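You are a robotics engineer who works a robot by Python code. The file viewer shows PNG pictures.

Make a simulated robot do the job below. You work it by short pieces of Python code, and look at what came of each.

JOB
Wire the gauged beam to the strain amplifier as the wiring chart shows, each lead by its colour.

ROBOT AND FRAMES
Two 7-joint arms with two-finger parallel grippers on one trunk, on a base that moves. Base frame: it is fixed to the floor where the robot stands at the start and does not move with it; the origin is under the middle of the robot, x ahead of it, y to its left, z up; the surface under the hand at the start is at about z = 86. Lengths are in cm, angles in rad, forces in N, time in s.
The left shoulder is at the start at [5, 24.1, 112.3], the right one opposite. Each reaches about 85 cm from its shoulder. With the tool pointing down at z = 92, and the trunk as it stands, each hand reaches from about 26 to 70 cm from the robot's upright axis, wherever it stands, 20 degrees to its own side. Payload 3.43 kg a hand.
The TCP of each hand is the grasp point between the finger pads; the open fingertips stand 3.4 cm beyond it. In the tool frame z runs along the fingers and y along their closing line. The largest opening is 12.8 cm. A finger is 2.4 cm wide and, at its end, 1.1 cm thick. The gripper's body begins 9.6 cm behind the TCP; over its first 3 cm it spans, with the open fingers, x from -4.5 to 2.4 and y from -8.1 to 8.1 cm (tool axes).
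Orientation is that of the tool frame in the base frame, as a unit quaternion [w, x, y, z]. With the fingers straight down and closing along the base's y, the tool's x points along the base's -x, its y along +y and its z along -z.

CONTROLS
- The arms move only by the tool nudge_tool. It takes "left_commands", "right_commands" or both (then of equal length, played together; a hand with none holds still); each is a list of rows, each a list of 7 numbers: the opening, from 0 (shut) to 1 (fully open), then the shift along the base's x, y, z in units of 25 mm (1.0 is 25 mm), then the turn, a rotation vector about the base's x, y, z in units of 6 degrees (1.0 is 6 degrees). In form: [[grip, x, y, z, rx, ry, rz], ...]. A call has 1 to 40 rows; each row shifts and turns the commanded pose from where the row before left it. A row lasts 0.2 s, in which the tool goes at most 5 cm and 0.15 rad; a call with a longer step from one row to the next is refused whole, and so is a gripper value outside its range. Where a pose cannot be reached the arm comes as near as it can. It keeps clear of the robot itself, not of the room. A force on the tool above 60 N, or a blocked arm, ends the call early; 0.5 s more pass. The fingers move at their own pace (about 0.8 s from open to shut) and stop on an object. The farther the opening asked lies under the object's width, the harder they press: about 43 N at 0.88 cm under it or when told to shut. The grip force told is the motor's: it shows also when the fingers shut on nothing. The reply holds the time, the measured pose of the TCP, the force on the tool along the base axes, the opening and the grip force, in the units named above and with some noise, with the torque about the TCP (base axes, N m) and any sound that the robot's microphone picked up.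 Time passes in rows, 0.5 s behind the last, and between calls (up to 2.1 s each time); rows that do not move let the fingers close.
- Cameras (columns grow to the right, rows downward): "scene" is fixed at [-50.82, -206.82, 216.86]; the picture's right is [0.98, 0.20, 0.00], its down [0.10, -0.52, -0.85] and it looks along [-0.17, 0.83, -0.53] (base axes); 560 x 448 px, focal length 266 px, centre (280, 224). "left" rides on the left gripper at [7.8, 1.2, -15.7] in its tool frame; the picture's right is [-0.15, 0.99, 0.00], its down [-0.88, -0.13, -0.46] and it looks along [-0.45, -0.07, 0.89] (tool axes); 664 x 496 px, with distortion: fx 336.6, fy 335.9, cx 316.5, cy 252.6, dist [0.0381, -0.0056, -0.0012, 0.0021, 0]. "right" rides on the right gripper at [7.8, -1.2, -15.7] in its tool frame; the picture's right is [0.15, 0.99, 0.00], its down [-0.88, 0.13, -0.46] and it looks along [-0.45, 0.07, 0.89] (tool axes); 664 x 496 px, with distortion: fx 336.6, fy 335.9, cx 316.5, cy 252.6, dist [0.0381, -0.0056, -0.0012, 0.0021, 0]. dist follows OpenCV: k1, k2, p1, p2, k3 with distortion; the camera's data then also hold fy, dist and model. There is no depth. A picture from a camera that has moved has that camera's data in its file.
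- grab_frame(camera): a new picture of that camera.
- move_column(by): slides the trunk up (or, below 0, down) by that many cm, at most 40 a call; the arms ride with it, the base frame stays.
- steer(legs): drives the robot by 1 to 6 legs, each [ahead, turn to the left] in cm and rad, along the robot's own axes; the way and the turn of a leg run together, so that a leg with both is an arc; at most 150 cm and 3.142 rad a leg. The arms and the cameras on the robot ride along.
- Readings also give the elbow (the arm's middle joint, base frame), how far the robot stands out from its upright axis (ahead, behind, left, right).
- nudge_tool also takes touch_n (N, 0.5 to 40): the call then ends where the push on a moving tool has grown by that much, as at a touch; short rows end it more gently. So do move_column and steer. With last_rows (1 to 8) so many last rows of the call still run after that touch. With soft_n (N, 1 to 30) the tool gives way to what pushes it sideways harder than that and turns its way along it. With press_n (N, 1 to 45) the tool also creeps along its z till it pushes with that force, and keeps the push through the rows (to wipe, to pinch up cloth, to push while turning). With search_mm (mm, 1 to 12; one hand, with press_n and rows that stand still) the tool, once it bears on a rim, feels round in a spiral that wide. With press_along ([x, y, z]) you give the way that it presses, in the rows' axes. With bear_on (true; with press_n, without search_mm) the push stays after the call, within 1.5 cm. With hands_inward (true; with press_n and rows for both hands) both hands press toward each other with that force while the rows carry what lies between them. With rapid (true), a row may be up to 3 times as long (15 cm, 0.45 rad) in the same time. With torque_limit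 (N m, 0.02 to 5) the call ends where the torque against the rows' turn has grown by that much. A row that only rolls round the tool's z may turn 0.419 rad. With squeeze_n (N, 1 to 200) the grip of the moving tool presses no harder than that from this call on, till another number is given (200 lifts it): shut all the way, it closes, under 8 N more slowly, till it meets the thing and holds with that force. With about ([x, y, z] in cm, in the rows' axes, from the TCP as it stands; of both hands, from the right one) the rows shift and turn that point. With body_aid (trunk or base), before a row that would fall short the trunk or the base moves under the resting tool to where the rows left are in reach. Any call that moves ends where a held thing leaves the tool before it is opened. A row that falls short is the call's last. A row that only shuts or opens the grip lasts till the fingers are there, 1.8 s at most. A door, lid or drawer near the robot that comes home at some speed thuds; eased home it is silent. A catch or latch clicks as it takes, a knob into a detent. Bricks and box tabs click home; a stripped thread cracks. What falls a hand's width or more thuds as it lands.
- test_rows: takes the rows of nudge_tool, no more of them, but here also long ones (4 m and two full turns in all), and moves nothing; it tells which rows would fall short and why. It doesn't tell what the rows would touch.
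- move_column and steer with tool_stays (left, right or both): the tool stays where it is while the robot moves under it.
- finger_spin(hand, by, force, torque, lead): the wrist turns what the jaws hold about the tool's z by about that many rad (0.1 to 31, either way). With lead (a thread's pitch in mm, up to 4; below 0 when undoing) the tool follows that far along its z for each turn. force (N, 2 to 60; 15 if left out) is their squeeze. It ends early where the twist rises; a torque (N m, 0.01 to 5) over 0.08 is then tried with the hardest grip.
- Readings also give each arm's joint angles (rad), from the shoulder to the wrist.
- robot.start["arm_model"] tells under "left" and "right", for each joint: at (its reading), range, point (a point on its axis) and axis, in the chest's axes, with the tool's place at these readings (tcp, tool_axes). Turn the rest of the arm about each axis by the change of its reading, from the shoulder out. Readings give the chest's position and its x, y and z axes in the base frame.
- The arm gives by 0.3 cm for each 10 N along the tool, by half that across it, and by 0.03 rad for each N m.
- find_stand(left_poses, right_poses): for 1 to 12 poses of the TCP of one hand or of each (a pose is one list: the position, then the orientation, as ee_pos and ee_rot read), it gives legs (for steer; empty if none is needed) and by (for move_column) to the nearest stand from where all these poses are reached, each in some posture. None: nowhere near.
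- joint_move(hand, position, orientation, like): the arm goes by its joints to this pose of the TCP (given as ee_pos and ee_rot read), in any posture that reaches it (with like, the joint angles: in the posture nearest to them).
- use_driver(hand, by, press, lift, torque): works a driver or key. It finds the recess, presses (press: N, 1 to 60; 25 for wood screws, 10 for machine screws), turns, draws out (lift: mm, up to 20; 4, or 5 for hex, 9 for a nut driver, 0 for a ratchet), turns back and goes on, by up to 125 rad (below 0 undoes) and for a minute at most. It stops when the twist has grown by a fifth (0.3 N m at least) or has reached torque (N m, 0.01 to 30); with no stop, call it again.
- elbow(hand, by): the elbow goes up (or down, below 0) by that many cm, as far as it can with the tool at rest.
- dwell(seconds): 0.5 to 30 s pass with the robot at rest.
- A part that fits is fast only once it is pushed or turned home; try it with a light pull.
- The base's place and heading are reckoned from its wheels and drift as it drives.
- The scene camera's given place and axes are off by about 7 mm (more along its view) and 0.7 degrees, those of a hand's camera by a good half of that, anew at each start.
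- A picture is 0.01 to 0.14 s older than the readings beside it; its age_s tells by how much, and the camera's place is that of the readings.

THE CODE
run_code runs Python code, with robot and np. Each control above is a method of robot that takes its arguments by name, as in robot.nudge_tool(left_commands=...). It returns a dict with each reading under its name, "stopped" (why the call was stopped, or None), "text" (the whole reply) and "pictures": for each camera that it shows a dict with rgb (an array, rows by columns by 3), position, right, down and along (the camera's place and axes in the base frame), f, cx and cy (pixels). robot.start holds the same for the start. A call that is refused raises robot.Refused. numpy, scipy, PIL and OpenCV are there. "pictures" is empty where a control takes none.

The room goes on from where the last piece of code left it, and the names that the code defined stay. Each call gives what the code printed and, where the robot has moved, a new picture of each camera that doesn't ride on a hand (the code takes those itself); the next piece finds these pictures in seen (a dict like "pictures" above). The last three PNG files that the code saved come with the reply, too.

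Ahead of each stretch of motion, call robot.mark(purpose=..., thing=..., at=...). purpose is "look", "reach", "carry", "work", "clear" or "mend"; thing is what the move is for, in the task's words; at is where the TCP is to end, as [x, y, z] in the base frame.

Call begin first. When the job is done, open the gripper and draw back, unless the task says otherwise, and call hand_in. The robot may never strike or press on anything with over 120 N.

Request:
begin()

```text
The code runs in /workdir/runs/start0.
t: 0.0
left_ee_pos: [38.15, 21.89, 121.7]
left_ee_rot: [0.0, 0.0, 1.0, 0.0]
left_contact_force: [-0.6, 0.3, -0.6]
left_ft_torque: [0.02, 0.03, 0.01]
left_gripper_width: 12.8
left_grasp_force: 0.1
left_joint angles: [2.457, 0.695, -1.719, 1.522, -0.883, 2.011, -2.208]
left_elbow: [21.36, 42.31, 131.66]
right_ee_pos: [41.28, -15.18, 118.86]
right_ee_rot: [0.0, 0.0, 1.0, 0.0]
right_contact_force: [0.5, -0.4, -0.8]
right_ft_torque: [-0.02, -0.02, 0.01]
right_gripper_width: 12.76
right_grasp_force: 0.0
right_joint angles: [2.199, 0.525, -1.473, 1.461, -1.031, 2.011, -2.054]
right_elbow: [27.56, -37.83, 128.72]
trunk travel left (down, up): [-29.4, 10.7]
robot x, y, heading: [0.23, -0.05, 0.0]
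stands out: [46.0, 28.0, 49.1, 44.4]
chest position: [0.05, 0.07, 112.17]
chest axes: [[1.0, 0.0, 0.0], [0.0, 1.0, 0.0], [0.0, 0.0, 1.0]]
at 0 s; pictures: scene
```

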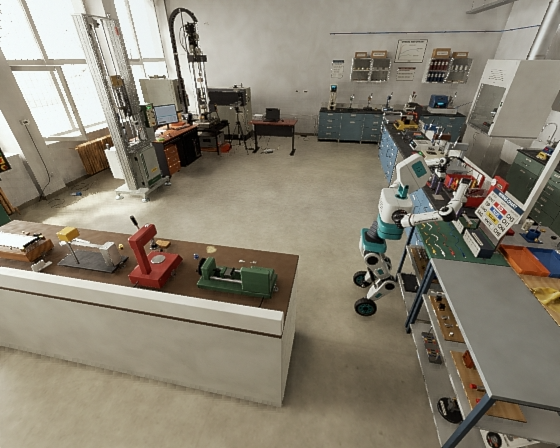

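```python
from PIL import Image
import cv2, json
print(robot.start.keys())
print(robot.start['pictures'].keys())
P={}
for c in ['left','right','scene']:
    r=robot.grab_frame(camera=c)
    p=r['pictures'][c]; P[c]=p
    print({k:v for k,v in p.items() if k!='rgb'})
    im=Image.fromarray(p['rgb'])
    if c=='scene':
        im=im.crop((380,130,560,310)).resize((1080,1080),Image.LANCZOS)
    else:
        im=im.resize((1328,992),Image.LANCZOS)
    im.save(f'{c}.png')
print(robot.start['arm_model'])
```

```text
dict_keys(['stopped', 'text', 't', 'left_ee_pos', 'left_ee_rot', 'left_contact_force', 'left_ft_torque', 'left_gripper_width', 'left_grasp_force', 'left_joint angles', 'left_elbow', 'right_ee_pos', 'right_ee_rot', 'right_contact_force', 'right_ft_torque', 'right_gripper_width', 'right_grasp_force', 'right_joint angles', 'right_elbow', 'trunk travel left (down, up)', 'robot x, y, heading', 'stands out', 'chest position', 'chest axes', 'pictures', 'arm_model'])
dict_keys(['scene', 'right', 'left'])
{'position': array([ 30.32,  23.12, 137.66]), 'right': array([ 0.1463,  0.9892, -0.0022]), 'down': array([ 0.8807, -0.1292,  0.4556]), 'along': array([ 0.4505, -0.0686, -0.8902]), 'f': 336.6, 'cx': 316.5, 'cy': 252.6, 'fy': 335.9, 'dist': array([ 0.0381, -0.0056, -0.0012,  0.0021,  0.    ]), 'model': 'radial', 'age_s': 0.025}
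{'position': array([ 33.53, -16.2 , 134.53]), 'right': array([-1.467e-01,  9.892e-01, -2.000e-04]), 'down': array([0.8807, 0.1307, 0.4553]), 'along': array([ 0.4505,  0.0666, -0.8903]), 'f': 336.6, 'cx': 316.5, 'cy': 252.6, 'fy': 335.9, 'dist': array([ 0.0381, -0.0056, -0.0012,  0.0021,  0.    ]), 'model': 'radial', 'age_s': 0.032}
{'position': array([ -50.82, -206.82,  216.86]), 'right': array([0.9803, 0.1977, 0.    ]), 'down': array([ 0.1045, -0.5181, -0.8489]), 'along': array([-0.1678,  0.8321, -0.5286]), 'f': 265.5, 'cx': 280.0, 'cy': 224.0, 'age_s': 0.084}
{'left': {'at': [2.45707, 0.69447, -1.72002, 1.5214, -0.88244, 2.00992, -2.20837], 'range': [[-1.15192, 2.96706], [-0.40143, 2.56563], [-2.56563, 2.56563], [0.03491, 2.51327], [-2.86234, 2.86234], [-2.00713, 2.00713], [-3.00197, 3.00197]], 'point': [[5.0, 17.68, 0.0], [5.0, 24.12, 0.0], [9.52, 30.07, 5.54], [21.09, 42.44, 19.25], [27.18, 36.81, 24.48], [38.17, 21.97, 33.15], [38.17, 21.97, 27.65]], 'axis': [[0.0, -1.0, 0.0], [-0.7747, 0.0, 0.6323], [-0.4858, -0.64, -0.5952], [0.706, 0.1142, -0.699], [-0.5387, 0.7273, -0.4253], [0.8036, 0.5952, 0.0], [-0.0001, 0.0001, 1.0]], 'slides': [False, False, False, False, False, False, False], 'tcp': [38.17, 21.97, 9.55], 'tool_axes': [[-1.0, 0.0, -0.0001], [0.0, 1.0, -0.0001], [0.0001, -0.0001, -1.0]]}, 'right': {'at': [2.19859, 0.52517, -1.47306, 1.46067, -1.03219, 2.00992, -2.05495], 'range': [[-1.15192, 2.96706], [-0.40143, 2.56563], [-2.56563, 2.56563], [0.03491, 2.51327], [-2.86234, 2.86234], [-2.00713, 2.00713], [-3.00197, 3.00197]], 'point': [[5.0, -17.67, 0.0], [5.0, -24.11, 0.0], [11.51, -28.78, 4.73], [27.4, -37.93, 16.5], [32.76, -31.43, 21.52], [41.36, -15.1, 30.2], [41.36, -15.09, 24.7]], 'axis': [[0.0, -1.0, 0.0], [0.5874, 0.0, -0.8093], [0.7002, -0.5013, 0.5083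], [-0.6242, -0.0844, 0.7767], [0.4214, 0.8008, 0.4257], [-0.8849, 0.4657, -0.0001], [0.0004, 0.0005, -1.0]], 'slides': [False, False, False, False, False, False, False], 'tcp': [41.37, -15.09, 6.6], 'tool_axes': [[-1.0, 0.0003, -0.0004], [0.0003, 1.0, 0.0005], [0.0004, 0.0005, -1.0]]}}
at 0 s; pictures: left.png, right.png, scene.png
```

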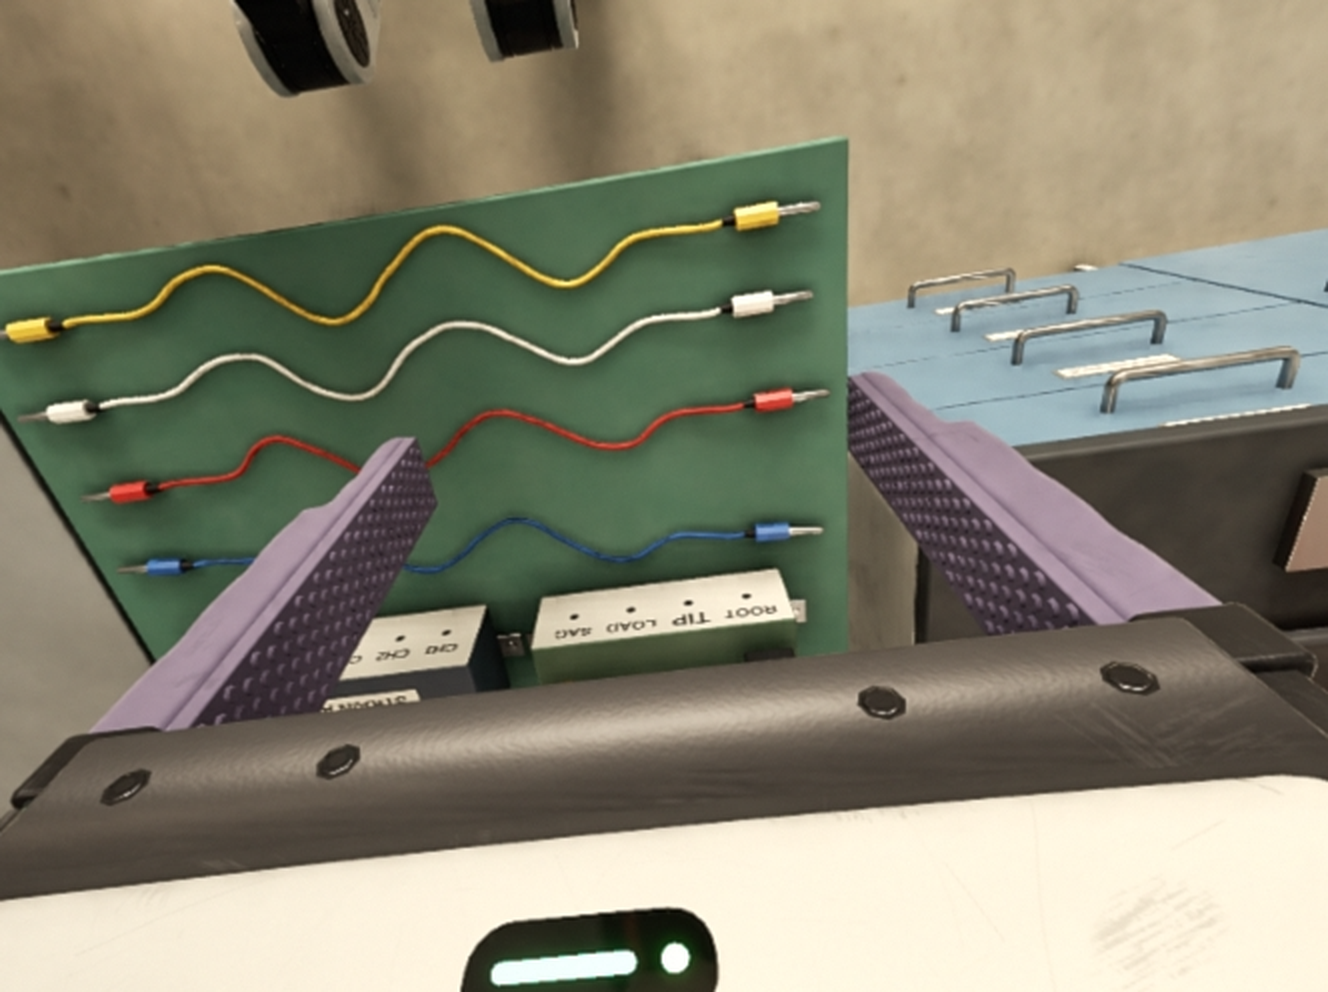

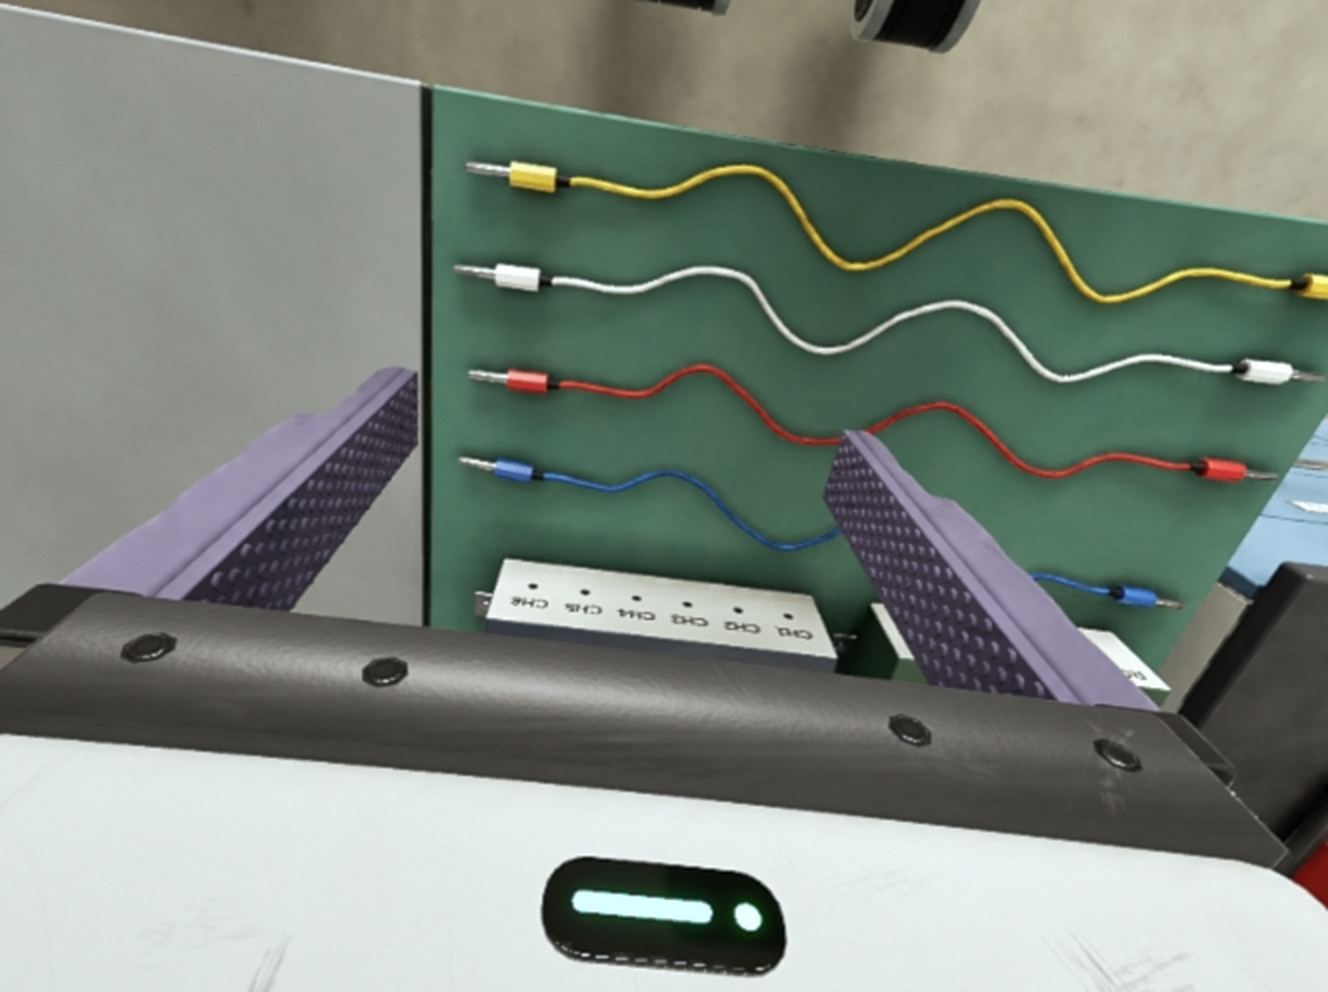

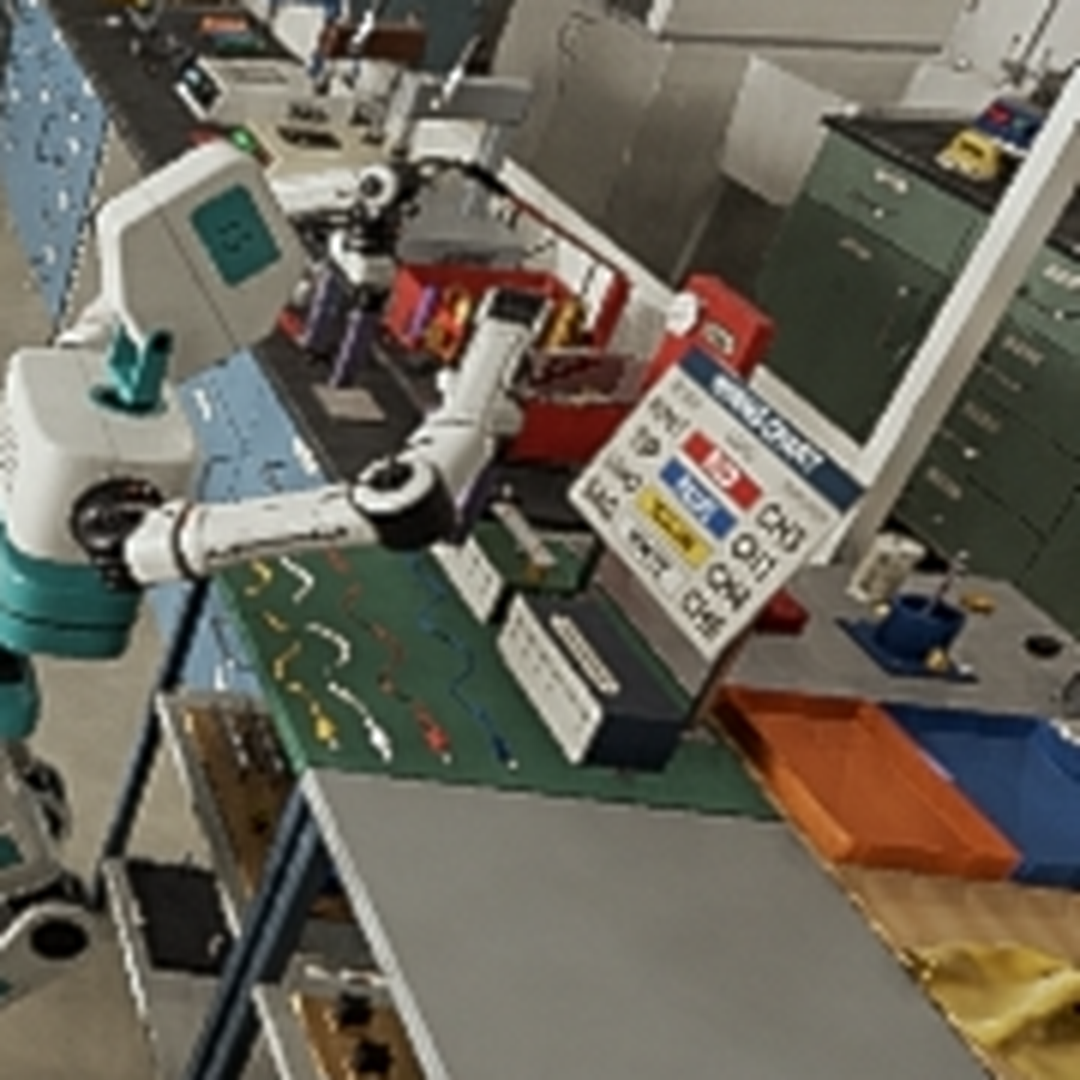

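```python
def grab(c,n=1):
    acc=None;ps=[]
    for i in range(n):
        r=robot.grab_frame(camera=c); p=r['pictures'][c]; ps.append(p)
        acc=p['rgb'].astype(float) if acc is None else acc+p['rgb']
    q=dict(p); q['rgb']=(acc/n).round().astype(np.uint8); q['f32']=(acc/n).astype(np.float32)
    for k in ['position','right','down','along']:
        q[k]=np.mean([p[k] for p in ps],0)
    q['r']=r
    return q
def crop(p,box,s,name,rot=False):
    im=Image.fromarray(p['rgb']).crop(box); im=im.resize((int(im.width*s),int(im.height*s)),Image.BICUBIC)
    if rot: im=im.rotate(180)
    im.save(name); return im
import time
t0=time.time()
S0=grab('scene',8);L0=grab('left',6);R0=grab('right',6)
print(time.time()-t0, R0['r']['text'])
src=np.float32([[694,347],[868,487],[712,660],[568,493]])/6+np.float32([380,130])-0.5
dst=np.float32([[0,0],[1000,0],[1000,700],[0,700]])+20
H=cv2.getPerspectiveTransform(src,dst)
Image.fromarray(cv2.warpPerspective(S0['rgb'],H,(1040,740),flags=cv2.INTER_LANCZOS4)).save('chart.png')
crop(L0,(150,250,430,360),5,'l.png');crop(R0,(220,250,500,360),5,'r.png')
for p in (L0,R0): print(p['position'],p['right'],p['down'],p['along'])
```

```text
10.375462532043457 taken
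[ 30.32  23.12 137.66] [ 0.1463  0.9892 -0.0022] [ 0.8807 -0.1292  0.4556] [ 0.4505 -0.0686 -0.8902]
[ 33.53 -16.2  134.53] [-1.467e-01  9.892e-01 -2.000e-04] [0.8807 0.1307 0.4553] [ 0.4505  0.0666 -0.8903]
at 0 s; pictures: chart.png, l.png, r.png
```

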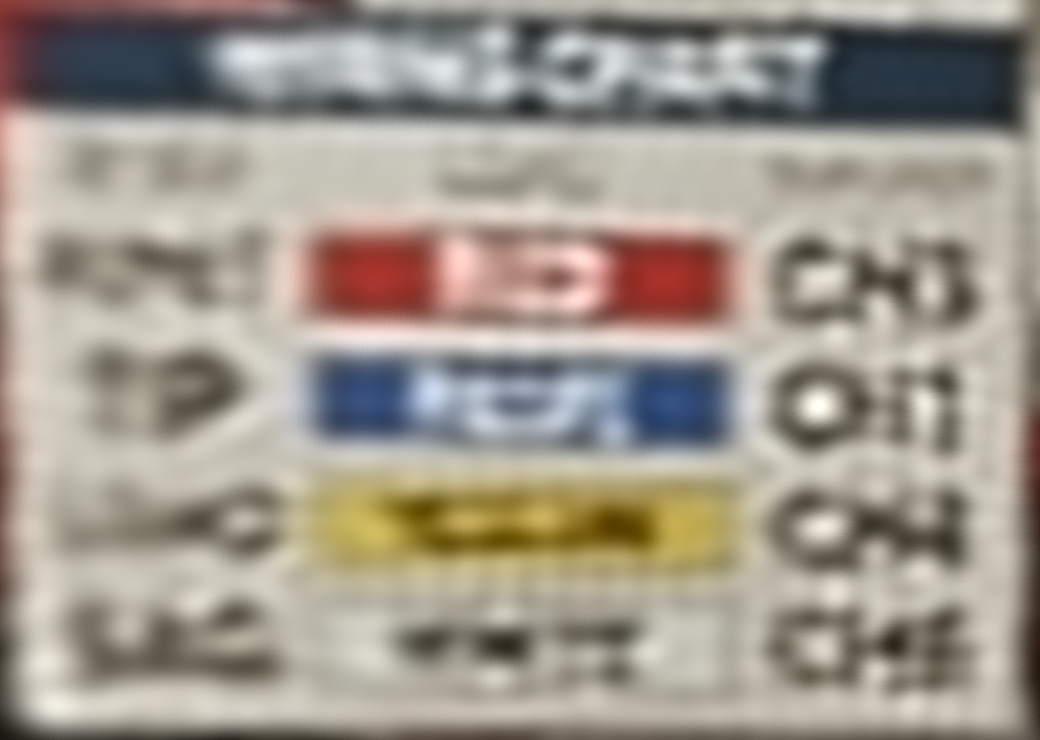

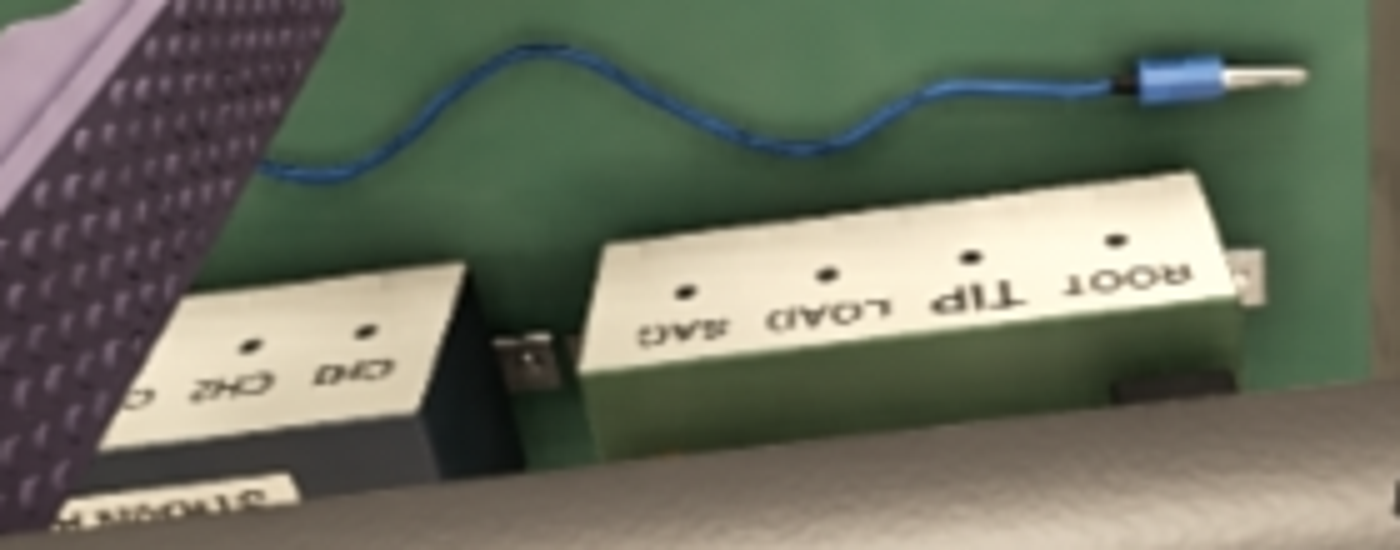

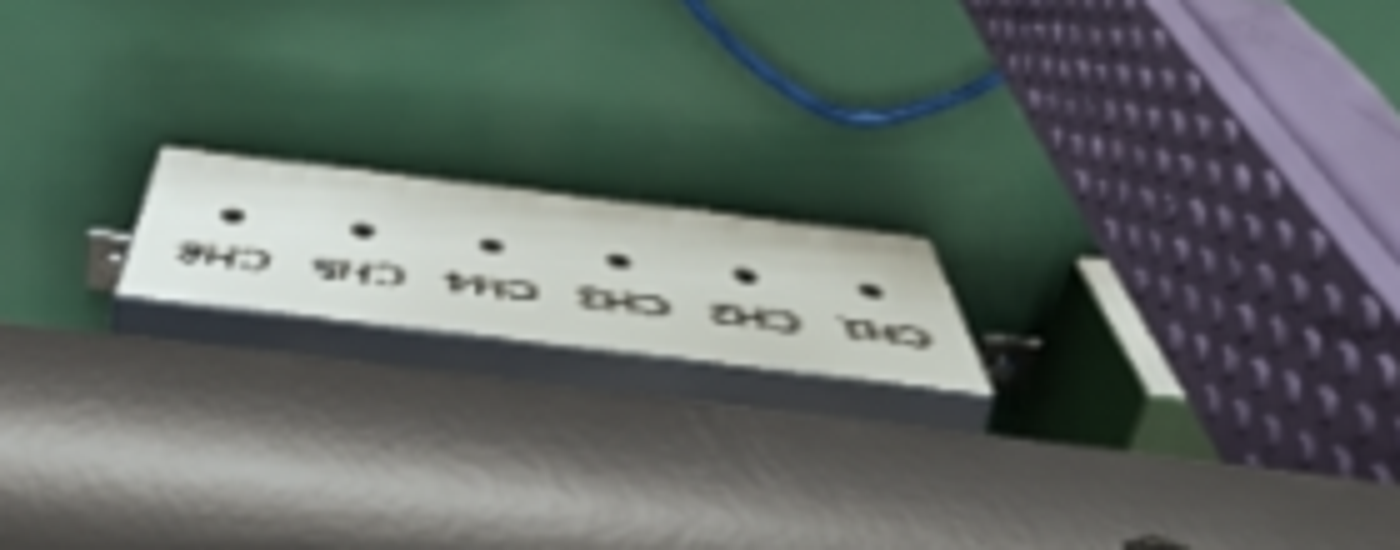

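```python
from scipy.spatial.transform import Rotation as Rot
from scipy.optimize import least_squares
np.set_printoptions(precision=3,suppress=True,linewidth=150)
def KD(p):
    return np.array([[p['f'],0,p['cx']],[0,p.get('fy',p['f']),p['cy']],[0,0,1]]), np.array(p.get('dist',np.zeros(5)),float)
def camR(p):
    M=np.array([p['right'],p['down'],p['along']]).T
    U,_,V=np.linalg.svd(M); return U@V
def ray(p,uv):
    K,D=KD(p)
    x=cv2.undistortPoints(np.array([[uv]],float),K,D)[0,0]
    d=camR(p)@np.array([x[0],x[1],1]); return np.array(p['position']),d/np.linalg.norm(d)
def proj(p,X):
    K,D=KD(p); X=np.atleast_2d(X).astype(float)
    Xc=(X-p['position'])@camR(p)
    return cv2.projectPoints(Xc,np.zeros(3),np.zeros(3),K,D)[0][:,0]
def onplane(p,uv,v,ax=2):
    o,d=ray(p,uv); return o+d*(v-o[ax])/d[ax]
def tri(obs):
    A=np.zeros((3,3));b=np.zeros(3);rs=[ray(p,uv) for p,uv in obs]
    for o,d in rs:
        M=np.eye(3)-np.outer(d,d);A+=M;b+=M@o
    X=np.linalg.solve(A,b)
    return X,[round(float(np.linalg.norm(np.cross(X-o,d))),2) for o,d in rs]
l5=lambda x,y:(150+x/5-.5,250+y/5-.5); r5=lambda x,y:(220+x/5-.5,250+y/5-.5); h=lambda x,y:(x/2-.5,y/2-.5)
pairs={'CH1':(l5(366,331),r5(871,291)),'CH2':(l5(251,346),r5(745,276)),'amp bot L':(l5(466,263),r5(931,240)),'amp top L':(l5(417,412),r5(994,397)),
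'beam bot R':(l5(606,244),r5(1078,258)),'beam top R':(l5(580,372),r5(1147,393)),
'blueL':(h(771,532),h(1135,596)),'blueR':(h(164,567),h(513,470)),'redL':(h(772,400),h(1223,470)),'redR':(h(129,492),h(527,381)),
'whiteL':(h(753,304),h(1265,372)),'whiteR':(h(68,412),h(517,277)),'yelR':(h(29,331),h(533,176))}
for k,(a,b) in pairs.items(): print(k,*tri([(L0,a),(R0,b)]))
crop(L0,(340,85,440,285),5,'l.png');crop(R0,(215,65,315,265),5,'r.png')
```

```text
CH1 [64.582  1.129 89.555] [0.11, 0.11]
CH2 [64.598 -3.062 89.582] [0.11, 0.11]
amp bot L [64.626  4.014 85.973] [0.11, 0.11]
amp top L [64.731  4.004 94.154] [0.13, 0.13]
beam bot R [64.678  9.303 85.812] [0.09, 0.09]
beam top R [64.859  9.266 92.876] [0.15, 0.15]
blueL [60.434 30.599 86.207] [0.15, 0.15]
blueR [ 55.839 -22.326  87.106] [0.04, 0.04]
redL [48.43  31.303 86.333] [0.11, 0.11]
redR [ 48.6   -21.779  87.115] [0.01, 0.01]
whiteL [40.952 30.341 85.99 ] [0.07, 0.07]
whiteR [ 41.508 -22.959  87.155] [0.06, 0.06]
yelR [ 35.341 -22.349  87.227] [0.06, 0.06]
at 0 s; pictures: l.png, r.png
```

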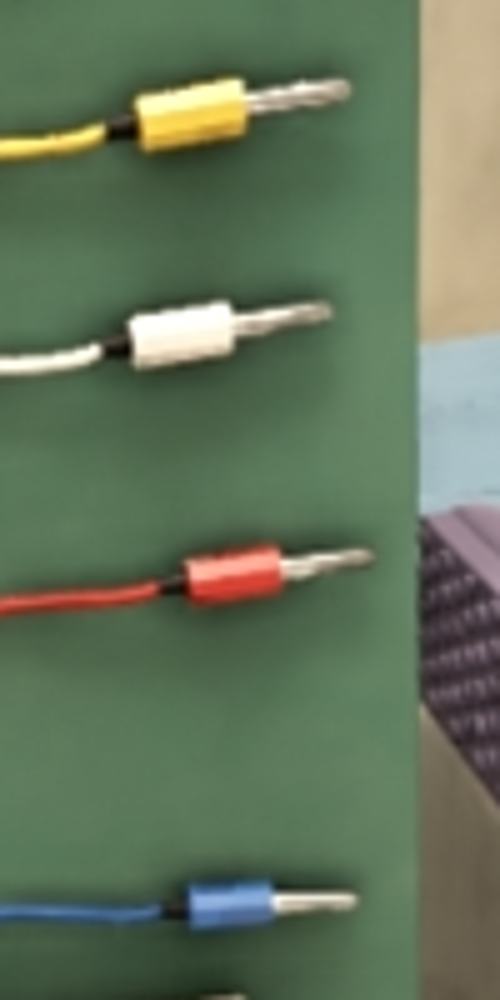

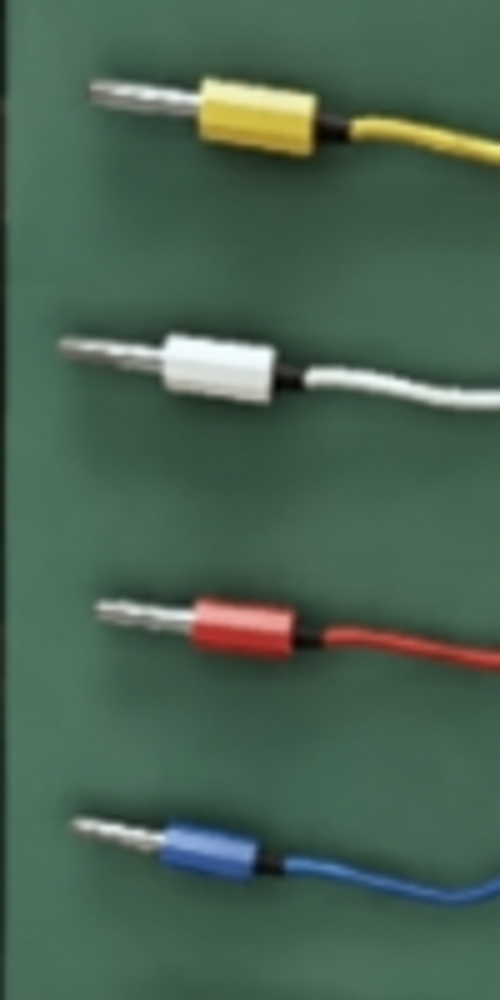

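```python
s6=lambda x,y:(380+x/6,130+y/6)
for k,uv in {'amp front R bottom':(578,765),'amp back R bottom':(662,772),'post bottom':(690,735),'mat front R':(300,768)}.items(): print(k,onplane(S0,s6(*uv),86))
yb=onplane(S0,s6(690,735),86)[1]
for dy in (0,-2,-4):
    a=onplane(S0,s6(712,660),yb+dy,1);b=onplane(S0,s6(868,487),yb+dy,1)
    print('chart',a,b,onplane(S0,s6(568,493),a[2]),onplane(S0,s6(694,347),b[2]))
for k,uv in {'CH6':(232,216),'CH5':(362,231),'CH4':(491,246),'CH3':(618,261),'CH2':(745,276),'CH1':(871,291)}.items(): print(k,onplane(R0,r5(*uv),89.6))
for k,uv in {'SAG':(685,292),'LOAD':(826,275),'TIP':(970,258),'ROOT':(1115,240)}.items(): print(k,onplane(L0,l5(*uv),89.6))
a=lambda x,y:(340+x/5-.5,85+y/5-.5); b=lambda x,y:(215+x/5-.5,65+y/5-.5)
for k,pts in {'yL':[(139,125),(245,106),(352,89)],'wL':[(132,343),(232,328),(333,311)],'rL':[(188,584),(280,570),(374,557)],'bL':[(190,907),(273,904),(358,901)]}.items(): print(k,[onplane(L0,a(*u),86.9) for u in pts])
for k,pts in {'yR':[(316,125),(201,108),(90,92)],'wR':[(275,375),(165,362),(58,346)],'rR':[(295,633),(193,622),(95,610)],'bR':[(255,860),(163,842),(70,825)]}.items(): print(k,[onplane(R0,b(*u),86.9) for u in pts])
R_DOWN=Rot.from_quat([0,1,0,0])
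def ori(yaw,lean):  # degrees; lean>0: fingers point ahead (toward the pin)
    return Rot.from_euler('z',yaw,degrees=True)*Rot.from_euler('y',-lean,degrees=True)*R_DOWN
def q2R(q): return Rot.from_quat([q[1],q[2],q[3],q[0]])
def R2q(R): x,y,z,w=R.as_quat(); return [w,x,y,z]
print(ori(0,20).as_matrix())
ST=dict(robot.start)
def pose(hd,st=None):
    st=st or ST
    return np.array(st[hd+'_ee_pos'],float),q2R(st[hd+'_ee_rot'])
def longrows(hd,wps):
    p,R=pose(hd);rows=[]
    for p2,R2 in wps:
        p2=np.array(p2,float)
        rows.append([0.3]+list((p2-p)/2.5)+list(np.degrees((R2*R.inv()).as_rotvec())/6));p,R=p2,R2
    return [[float(v) for v in r] for r in rows]
for lean in (0,10,20):
    def tcp(c,yaw): return np.array(c)-ori(yaw,lean).apply([0,0,2.7])
    rl=longrows('left',[(tcp([60,30.5,97],82),ori(82,lean)),(tcp([60,30.5,86.9],82),ori(82,lean)),(tcp([58,28,92],60),ori(60,lean)),(tcp([59,28.5,89.6],0),ori(0,lean)),(tcp([63.2,28.5,89.6],0),ori(0,lean)),(tcp([35,30.5,95],90),ori(90,lean)),(tcp([35,30.5,86.9],90),ori(90,lean))])
    print(lean,robot.test_rows(left_commands=rl)['text'])
    rl=longrows('right',[(tcp([56,-22,97],-90),ori(-90,lean)),(tcp([56,-22,86.9],-90),ori(-90,lean)),(tcp([58,-10,92],-60),ori(-60,lean)),(tcp([59,1,89.6],0),ori(0,lean)),(tcp([63.2,1,89.6],0),ori(0,lean)),(tcp([35,-22,95],-90),ori(-90,lean)),(tcp([35,-22,86.9],-90),ori(-90,lean))])
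    print(lean,robot.test_rows(right_commands=rl)['text'])
```

```text
amp front R bottom [ 66.574 -18.882  86.   ]
amp back R bottom [ 76.562 -18.31   86.   ]
post bottom [83.741 -9.037 86.   ]
mat front R [ 31.192 -26.638  86.   ]
chart [81.722 -9.037 97.885] [ 88.185  -9.037 124.086] [81.618 35.666 97.885] [ 87.179  32.075 124.086]
chart [ 80.382 -11.037  99.088] [ 86.78  -11.037 125.024] [80.279 33.214 99.088] [ 85.784  29.659 125.024]
chart [ 79.041 -13.037 100.292] [ 85.374 -13.037 125.962] [ 78.94   30.762 100.292] [ 84.388  27.243 125.962]
CH6 [ 64.576 -19.774  89.6  ]
CH5 [ 64.541 -15.603  89.6  ]
CH4 [ 64.508 -11.422  89.6  ]
CH3 [64.481 -7.27  89.6  ]
CH2 [64.451 -3.089 89.6  ]
CH1 [64.422  1.086 89.6  ]
SAG [64.663 12.62  89.6  ]
LOAD [64.658 17.615 89.6  ]
TIP [64.662 22.652 89.6  ]
ROOT [64.625 27.655 89.6  ]
yL [array([35.038, 29.377, 86.9  ]), array([35.006, 32.278, 86.9  ]), array([35.032, 35.166, 86.9  ])]
wL [array([40.841, 28.75 , 86.9  ]), array([40.856, 31.652, 86.9  ]), array([40.822, 34.551, 86.9  ])]
rL [array([48.441, 29.914, 86.9  ]), array([48.411, 32.765, 86.9  ]), array([48.425, 35.643, 86.9  ])]
bL [array([60.091, 29.237, 86.9  ]), array([60.384, 32.058, 86.9  ]), array([60.685, 34.932, 86.9  ])]
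yR [array([ 35.419, -20.909,  86.9  ]), array([ 35.474, -23.804,  86.9  ]), array([ 35.54 , -26.571,  86.9  ])]
wR [array([ 41.569, -21.446,  86.9  ]), array([ 41.679, -24.397,  86.9  ]), array([ 41.705, -27.245,  86.9  ])]
rR [array([ 48.613, -20.286,  86.9  ]), array([ 48.725, -23.231,  86.9  ]), array([ 48.793, -26.04 ,  86.9  ])]
bR [array([ 56.011, -20.875,  86.9  ]), array([ 55.821, -23.726,  86.9  ]), array([ 55.672, -26.571,  86.9  ])]
[[-0.94   0.     0.342]
 [ 0.     1.     0.   ]
 [-0.342  0.    -0.94 ]]
0 every row is in reach
0 right hand would fall short: row 5 (row 5: the arm is stretched; short by 3.0 cm and 0.0 rad; another posture of the arm reaches the last pose; with body_aid the robot looks for a place from which the rows are in reach)
10 every row is in reach
10 every row is in reach
20 every row is in reach
20 every row is in reach
at 0 s; pictures: scene
```

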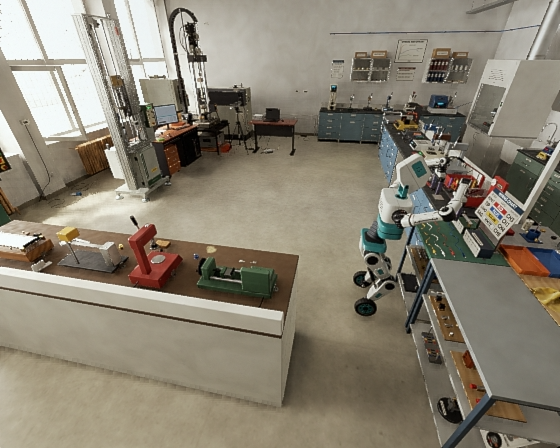

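```python
p0,R0t=pose('right')
CAM={}
for hd,pic in (('left',L0),('right',R0)):
    p,R=pose(hd); CAM[hd]=(R.inv().apply(pic['position']-p),R.inv().as_matrix()@camR(pic)); print(CAM[hd])
def vcam(hd,p,R):
    t,M=CAM[hd]; q={k:R0[k] for k in ('f','fy','cx','cy','dist')}
    W=R.as_matrix()@M; q.update(position=np.array(p)+R.apply(t),right=W[:,0],down=W[:,1],along=W[:,2]); return q
T=vcam('right',[0,0,0],Rot.identity())
for uv in [(380,370),(325,412),(300,414),(160,510),(65,580),(415,372),(180,597),(843,433),(866,431),(925,495),(950,499),(1100,650),(1160,712),(1055,700)]: print(uv,onplane(T,h(*uv),1.2,0))
for uv in [(415,372),(180,597),(417,440),(290,608)]: print(uv,onplane(T,h(*uv),-6.4,1))
for uv in [(843,433),(1055,700),(824,497),(935,688)]: print(uv,onplane(T,h(*uv),6.4,1))
im=R0['rgb'].copy()
V=vcam('right',[50,-18,117],ori(0,42))
for y in (-8,8,24):
  for z in (102,107,112,117):
    u=proj(V,[78.5+(z-100)*.24,y,z])[0]; cv2.circle(im,tuple(int(v) for v in u),4,(255,0,0),-1)
for y in (-19.8,-15.6,-11.4,-7.3,-3.1,1.1,12.6,17.6,22.6,27.6):
    u=proj(V,[64.6,y,89.6])[0]; cv2.circle(im,tuple(int(v) for v in u),3,(0,0,255),-1)
Image.fromarray(im).save('r.png')
print(robot.test_rows(right_commands=longrows('right',[([50,-18,117],ori(0,42))]))['text'])
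```

```text
(array([  7.83,   1.23, -15.96]), array([[-0.146, -0.881, -0.45 ],
       [ 0.989, -0.129, -0.069],
       [ 0.002, -0.456,  0.89 ]]))
(array([  7.75,  -1.02, -15.67]), array([[ 0.147, -0.881, -0.45 ],
       [ 0.989,  0.131,  0.067],
       [ 0.   , -0.455,  0.89 ]]))
(380, 370) [ 1.2   -7.631  3.928]
(325, 412) [ 1.2   -7.703  0.142]
(300, 414) [ 1.2   -8.148 -0.199]
(160, 510) [ 1.2   -8.304 -5.251]
(65, 580) [ 1.2   -8.28  -7.423]
(415, 372) [ 1.2   -6.698  4.217]
(180, 597) [ 1.2   -6.675 -7.517]
(843, 433) [1.2   6.54  4.192]
(866, 431) [1.2   7.437 4.707]
(925, 495) [1.2   7.544 0.085]
(950, 499) [1.2   8.186 0.04 ]
(1100, 650) [ 1.2    8.314 -5.966]
(1160, 712) [ 1.2    8.307 -7.474]
(1055, 700) [ 1.2    6.602 -7.503]
(415, 372) [ 1.544 -6.4    3.173]
(180, 597) [ 1.519 -6.4   -7.914]
(417, 440) [-0.62 -6.4   3.36]
(290, 608) [-0.758 -6.4   -5.041]
(843, 433) [1.321 6.4   3.825]
(1055, 700) [ 1.373  6.4   -7.719]
(824, 497) [-0.853  6.4    3.742]
(935, 688) [-0.815  6.4   -5.084]
every row is in reach
at 0 s; pictures: scene, r.png
```

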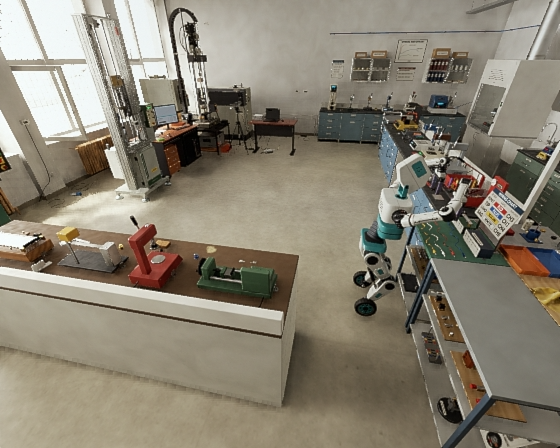

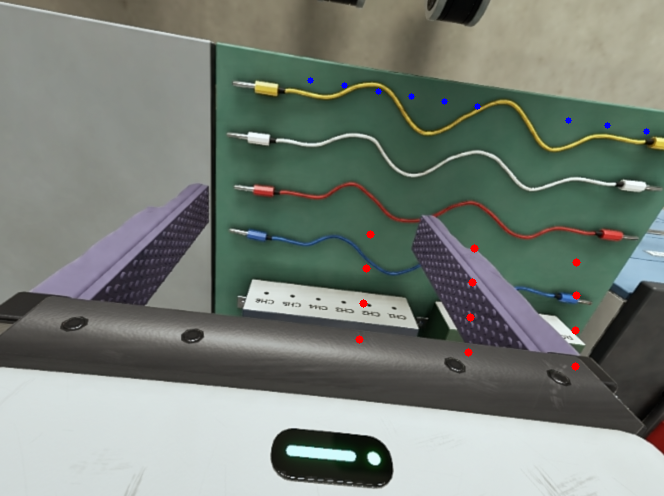

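```python
from scipy.spatial.transform import Slerp, RotationSpline
from scipy.interpolate import PchipInterpolator
CMD={'left':[np.array([38.2,22.0,121.72]),R_DOWN,1.0],'right':[np.array([41.35,-15.1,118.8]),R_DOWN,1.0]}
LOG=[]
def show(r,hs=('left','right')):
    print('t',r.get('t'),'stopped:',r['stopped'])
    for hd in hs:
        p,R=pose(hd,r)
        print(' ',hd,p,'dp',p-CMD[hd][0],'dR',np.degrees((R*CMD[hd][1].inv()).as_rotvec()).round(2),'F',r[hd+'_contact_force'],'T',r[hd+'_ft_torque'],'w',r[hd+'_gripper_width'],'g',r[hd+'_grasp_force'])
    extra={k:v for k,v in r.items() if k not in robot.start}
    print('  chest',r.get('chest position'),'base',r.get('robot x, y, heading'),extra)
def curve(hd,wps):
    # wps: list of (pos,R,grip) ; returns function of s in [0,len(wps)]
    p0,Rr,g0=CMD[hd]
    Ps=np.array([p0]+[w[0] for w in wps],float);G=[g0]+[w[2] for w in wps]
    rv=np.array([np.zeros(3)]+[(w[1]*Rr.inv()).as_rotvec() for w in wps])
    return Ps,rv,np.array(G),Rr
def plan(W,v=3.5,w=0.125,nmin=2):
    C={hd:curve(hd,W[hd]) for hd in W}
    seg=np.max([np.maximum(np.linalg.norm(np.diff(c[0],axis=0),axis=1)/v,np.linalg.norm(np.diff(c[1],axis=0),axis=1)/w) for c in C.values()],0)+1e-3
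    k=np.r_[0,np.cumsum(seg)]
    n=max(nmin,int(np.ceil(k[-1]+1.2)))
    while True:
        sp=np.minimum(np.minimum(np.arange(1,n+1),np.arange(n,0,-1))/2.5,1); s=np.cumsum(sp)/sp.sum()*k[-1]; s[-1]=k[-1]
        out={};ok=True
        for hd,(Ps,rv,G,Rr) in C.items():
            pp=PchipInterpolator(k,Ps)(s);rr=PchipInterpolator(k,rv)(s);gg=np.interp(s,k,G)
            out[hd]=[(pp[i],Rot.from_rotvec(rr[i])*Rr,float(gg[i])) for i in range(n)]
            rows=np.array(torows(hd,out[hd]))
            if np.linalg.norm(rows[:,1:4],axis=1).max()*2.5>4.8 or np.radians(np.linalg.norm(rows[:,4:],axis=1).max()*6)>0.147: ok=False
        if ok: return out
        n+=1
def torows(hd,seq):
    p,R,_=CMD[hd];rows=[]
    for p2,R2,g in seq:
        rows.append([float(np.clip(g,0,1))]+[float(x) for x in (np.array(p2)-p)/2.5]+[float(x) for x in np.degrees((R2*R.inv()).as_rotvec())/6]);p,R=np.array(p2),R2
    return rows
def run(seqs,quiet=False,**kw):
    global ST
    r=robot.nudge_tool(**{hd+'_commands':torows(hd,s) for hd,s in seqs.items()},**kw)
    for hd,s in seqs.items(): CMD[hd]=[np.array(s[-1][0],float),s[-1][1],s[-1][2]]
    ST=r;LOG.append(r)
    if not quiet: show(r,list(seqs))
    return r
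def test(seqs): return robot.test_rows(**{hd+'_commands':torows(hd,s) for hd,s in seqs.items()})['text']
def fl(x): return [round(float(v),2) for v in x]
VIEWS={}
def view(hd,name,n=3):
    q=grab(hd,n); q['hd']=hd;q['cmd']=list(CMD[hd]);q['st']=ST;VIEWS[name]=q;return q
for hd,nm,q in (('left','L0',L0),('right','R0',R0)):
    q['hd']=hd;q['cmd']=list(CMD[hd]);q['st']=ST;VIEWS[nm]=q
robot.mark(purpose='look',thing='wiring chart',at=[49,-18,118.5])
sq=plan({'right':[([49,-18,118.5],ori(0,45),1.0)]})
print(len(sq['right']),test(sq))
r=run(sq);print(r['text'],r['pictures'].keys())
R1=view('right','R1')
crop(R1,(0,0,664,400),2.2,'r.png',True)
```

```text
8 every row is in reach
t 2.0 stopped: None
  right [ 49.01 -17.8  118.47] dp [ 0.01  0.2  -0.03] dR [ 0.   -0.28  0.  ] F [-0.6, -0.3, 0.0] T [0.0, -0.01, 0.01] w 12.76 g 0.1
  chest [0.05, 0.07, 112.17] base [0.23, -0.05, 0.0] {"right joints allow a turn about the tool's z of": [4.887, -1.047]}
t: 2.0
left_ee_pos: [38.15, 21.89, 121.7]
left_ee_rot: [0.0, 0.0, 1.0, 0.0]
left_contact_force: [-0.7, 0.1, 0.8]
left_ft_torque: [0.02, 0.01, 0.03]
left_gripper_width: 12.8
left_grasp_force: 0.0
left_joint angles: [2.457, 0.695, -1.719, 1.522, -0.883, 2.009, -2.208]
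left_elbow: [21.36, 42.31, 131.66]
right_ee_pos: [49.01, -17.8, 118.47]
right_ee_rot: [0.385, 0.0, 0.923, 0.0]
right_contact_force: [-0.6, -0.3, 0.0]
right_ft_torque: [0.0, -0.01, 0.01]
right_gripper_width: 12.76
right_grasp_force: 0.1
right_joint angles: [2.321, 0.808, -1.634, 2.011, -1.635, 1.499, -1.936]
right_elbow: [21.82, -45.16, 127.76]
right joints allow a turn about the tool's z of: [4.887, -1.047]
trunk travel left (down, up): [-29.4, 10.7]
robot x, y, heading: [0.23, -0.05, 0.0]
stands out: [52.3, 28.0, 49.1, 51.2]
chest position: [0.05, 0.07, 112.17]
chest axes: [[1.0, 0.0, 0.0001], [0.0, 1.0, 0.0], [-0.0001, 0.0, 1.0]] dict_keys([])
at 2 s; pictures: scene, r.png
```

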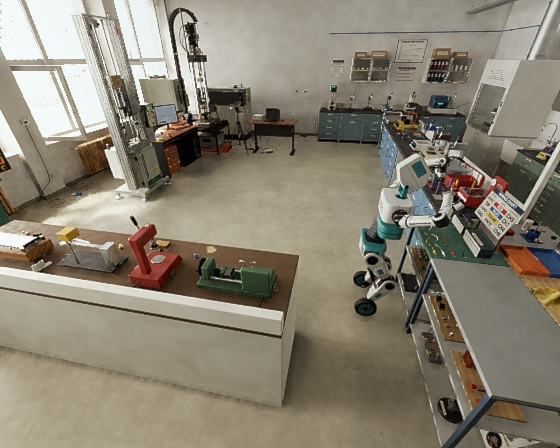

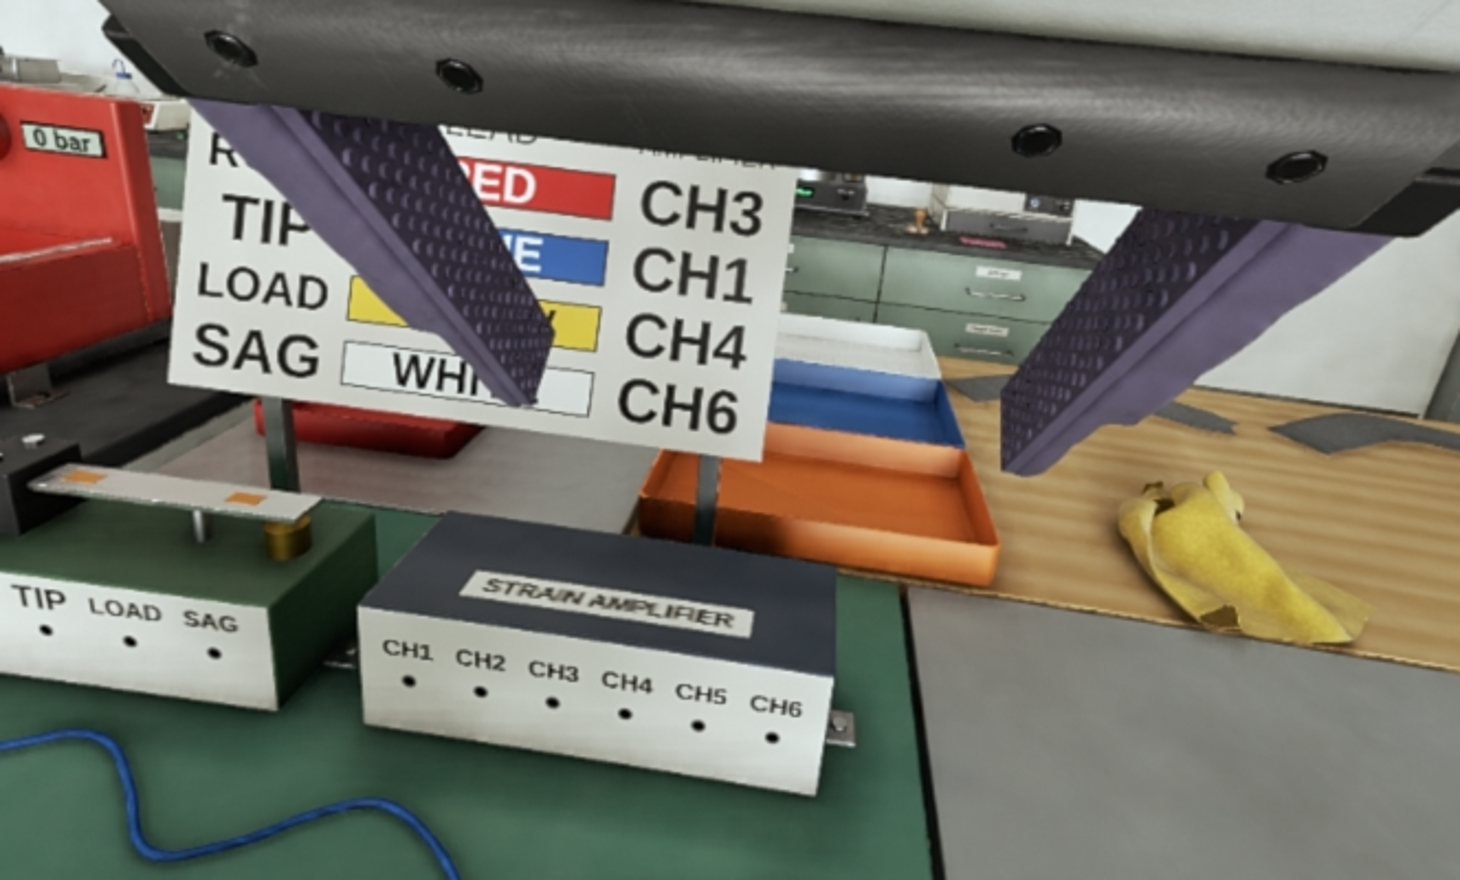

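```python
SN=['CH1','CH2','CH3','CH4','CH5','CH6','ROOT','TIP','LOAD','SAG']
def sockets(g):
    d={}
    for i in range(6): d[SN[i]]=np.array([g[0]+g[4]*(i-2.5)*g[3],g[1]-(i-2.5)*g[3],g[2]])
    for i in range(4): d[SN[6+i]]=np.array([g[5]+g[9]*(i-1.5)*g[8],g[6]-(i-1.5)*g[8],g[7]])
    return d
G0=np.array([64.6,-9.35,89.6,4.18,0,64.65,20.13,89.6,5.0,0]);SOCK=sockets(G0)
def blob(p,uv,rad=7):
    g=p['f32'].mean(2);u,v=int(round(uv[0])),int(round(uv[1]))
    if u<rad+2 or v<rad+2 or u>661-rad or v>493-rad: return None
    for it in range(2):
        if u<rad or v<rad or u>663-rad: return None
        w=g[v-rad:v+rad+1,u-rad:u+rad+1];bg=np.percentile(w,75)
        if bg<90 or w.min()>0.55*bg: return None
        m=(w<(bg+w.min())/2).astype(np.uint8);n,lab,stt,cen=cv2.connectedComponentsWithStats(m)
        i=1+np.argmin([np.hypot(*(cen[j]-rad))+0.05*w[lab==j].min() for j in range(1,n)])
        mm=cv2.dilate((lab==i).astype(np.uint8),np.ones((3,3)))
        wt=np.clip(bg*0.9-w,0,None)*mm;yy,xx=np.mgrid[:2*rad+1,:2*rad+1]
        c=np.array([u-rad+(wt*xx).sum()/wt.sum(),v-rad+(wt*yy).sum()/wt.sum()]);u,v=int(round(c[0])),int(round(c[1]))
    x,y,ww,hh,_=stt[i]
    if x==0 or y==0 or x+ww>2*rad or y+hh>2*rad: return None
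    return c
OBS={}
def addsock(vn,names,cam=None,rad=7):
    p=VIEWS[vn]
    for s in names:
        u=proj(cam or p,SOCK[s])[0];c=blob(p,u,rad)
        print(vn,s,u,c)
        if c is not None: OBS[(vn,s)]=(c,0.3)
addsock('L0',['CH1','CH2','ROOT','TIP','LOAD','SAG']);addsock('R0',SN[:6]);addsock('R1',SN[:6]+['TIP','LOAD','SAG'])
r22=lambda x,y:(664-x/2.2-.5,400-y/2.2-.5)
for k,(a_,b_) in pairs.items():
    if k not in SN: OBS[('L0',k)]=(np.array(a_),0.8);OBS[('R0',k)]=(np.array(b_),0.8)
for k,uv in {'amp bot L':(363,723),'amp top L':(359,604),'beam bot R':(276,710),'beam top R':(268,607),'amp bot R':(815,796),'amp top R':(834,677)}.items(): OBS[('R1',k)]=(np.array(r22(*uv)),0.8)
OBS[('R0','amp bot R')]=(np.array(r5(162,146)),0.8);OBS[('R0','amp top R')]=(np.array(r5(115,296)),0.8)
PTS={};MOUNT={'left':np.zeros(6),'right':np.zeros(6)};VP={}
def nomcam(hd):
    s=1 if hd=='left' else -1
    M=np.array([[-0.1465*s,-0.8807,-0.4505],[0.9892,-0.130*s,-0.0670*s],[0,-0.4554,0.8903]]);U,_,V=np.linalg.svd(M)
    return np.array([7.8,1.2*s,-15.7]),U@V
NOM={hd:nomcam(hd) for hd in MOUNT}
def vcam(hd,p,R,m=None):
    m=MOUNT[hd] if m is None else m
    t,M=NOM[hd]; q={k:R0[k] for k in ('f','fy','cx','cy','dist')}
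    W=R.as_matrix()@Rot.from_rotvec(m[3:]).as_matrix()@M; q.update(position=np.array(p)+R.apply(t+m[:3]),right=W[:,0],down=W[:,1],along=W[:,2]); return q
def vpose(v):
    p,R=pose(v['hd'],v['st']);t,M=NOM[v['hd']]
    R2=Rot.from_matrix(camR(v)@M.T);p2=v['position']-R2.apply(t)
    return p,R,p2,R2
for vn,v in VIEWS.items():
    p,R,p2,R2=vpose(v);print(vn,v['cmd'][0],p,p2,np.degrees((R*v['cmd'][1].inv()).as_rotvec()),np.degrees((R2*v['cmd'][1].inv()).as_rotvec()))
print('clamp',tri([(L0,l5(1113,378)),(R1,r22(17,535))]))
X=tri([(L0,l5(1113,378)),(R1,r22(17,535))])[0]; print(onplane(R1,r22(5,483),X[0],0),onplane(R1,r22(78,442),X[1],1))
AM=robot.start['arm_model']
def fk(hd,st):
    m=AM[hd];q=np.array(st[hd+'_joint angles'])-m['at'];p=np.array(m['tcp']);R=Rot.from_matrix(np.array(m['tool_axes']).T)
    for i in range(6,-1,-1):
        a=np.array(m['axis'][i]);Q=Rot.from_rotvec(a/np.linalg.norm(a)*q[i]);o=np.array(m['point'][i]);p=o+Q.apply(p-o);R=Q*R
    C=Rot.from_matrix(np.array(st['chest axes']).T)
    return np.array(st['chest position'])+C.apply(p),C*R
for st in (robot.start,ST): p,R=fk('right',st);print(p,R2q(R))
```

```text
L0 CH1 [222.442 315.355] [222.727 315.91 ]
L0 CH2 [199.516 318.156] [199.657 318.808]
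L0 ROOT [372.362 297.635] [372.745 297.654]
L0 TIP [343.365 301.057] [343.686 301.022]
L0 LOAD [314.777 304.455] [314.984 304.505]
L0 SAG [286.544 307.834] [286.649 308.019]
R0 CH1 [393.516 308.587] [393.712 307.77 ]
R0 CH2 [368.355 305.45 ] [368.607 304.742]
R0 CH3 [343.03  302.307] [343.26  301.805]
R0 CH4 [317.508 299.154] [317.843 298.741]
R0 CH5 [291.753 295.988] [292.081 295.681]
R0 CH6 [265.727 292.803] [266.069 292.733]
R1 CH1 [479.512  86.496] [477.449  89.814]
R1 CH2 [446.591  81.424] [444.873  84.985]
R1 CH3 [413.465  76.2  ] [412.121  80.043]
R1 CH4 [380.077  70.804] [379.181  74.928]
R1 CH5 [346.36   65.215] [345.947  69.534]
R1 CH6 [312.241  59.415] [312.258  64.081]
R1 TIP [646.757 111.237] [642.534 113.019]
R1 LOAD [608.071 105.742] [604.309 107.817]
R1 SAG [569.27  100.162] [565.981 102.501]
L0 [ 38.2   22.   121.72] [ 38.15  21.89 121.7 ] [ 38.119  21.889 121.962] [0. 0. 0.] [-0.115  0.003  0.005]
R0 [ 41.35 -15.1  118.8 ] [ 41.28 -15.18 118.86] [ 41.329 -15.004 118.829] [0. 0. 0.] [-0.025  0.002  0.018]
R1 [ 49.  -18.  118.5] [ 49.01 -17.8  118.47] [ 49.051 -17.778 118.647] [ 0.    -0.284  0.   ] [-0.004 -0.356  0.01 ]
clamp (array([67.807, 26.82 , 93.211]), [0.18, 0.18])
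[67.807 26.646 96.972] [72.276 26.82  97.369]
[ 41.376 -15.023 118.781] [np.float64(-0.00029385132929237004), np.float64(0.00015951564107193503), np.float64(0.9999999381082856), np.float64(-0.00010949694802045382)]
[ 49.063 -17.836 118.375] [np.float64(0.3849373972925541), np.float64(-0.000311684818583356), np.float64(0.9229426295128388), np.float64(7.514077009907944e-05)]
at 2 s; pictures: none, as the robot has not moved
```

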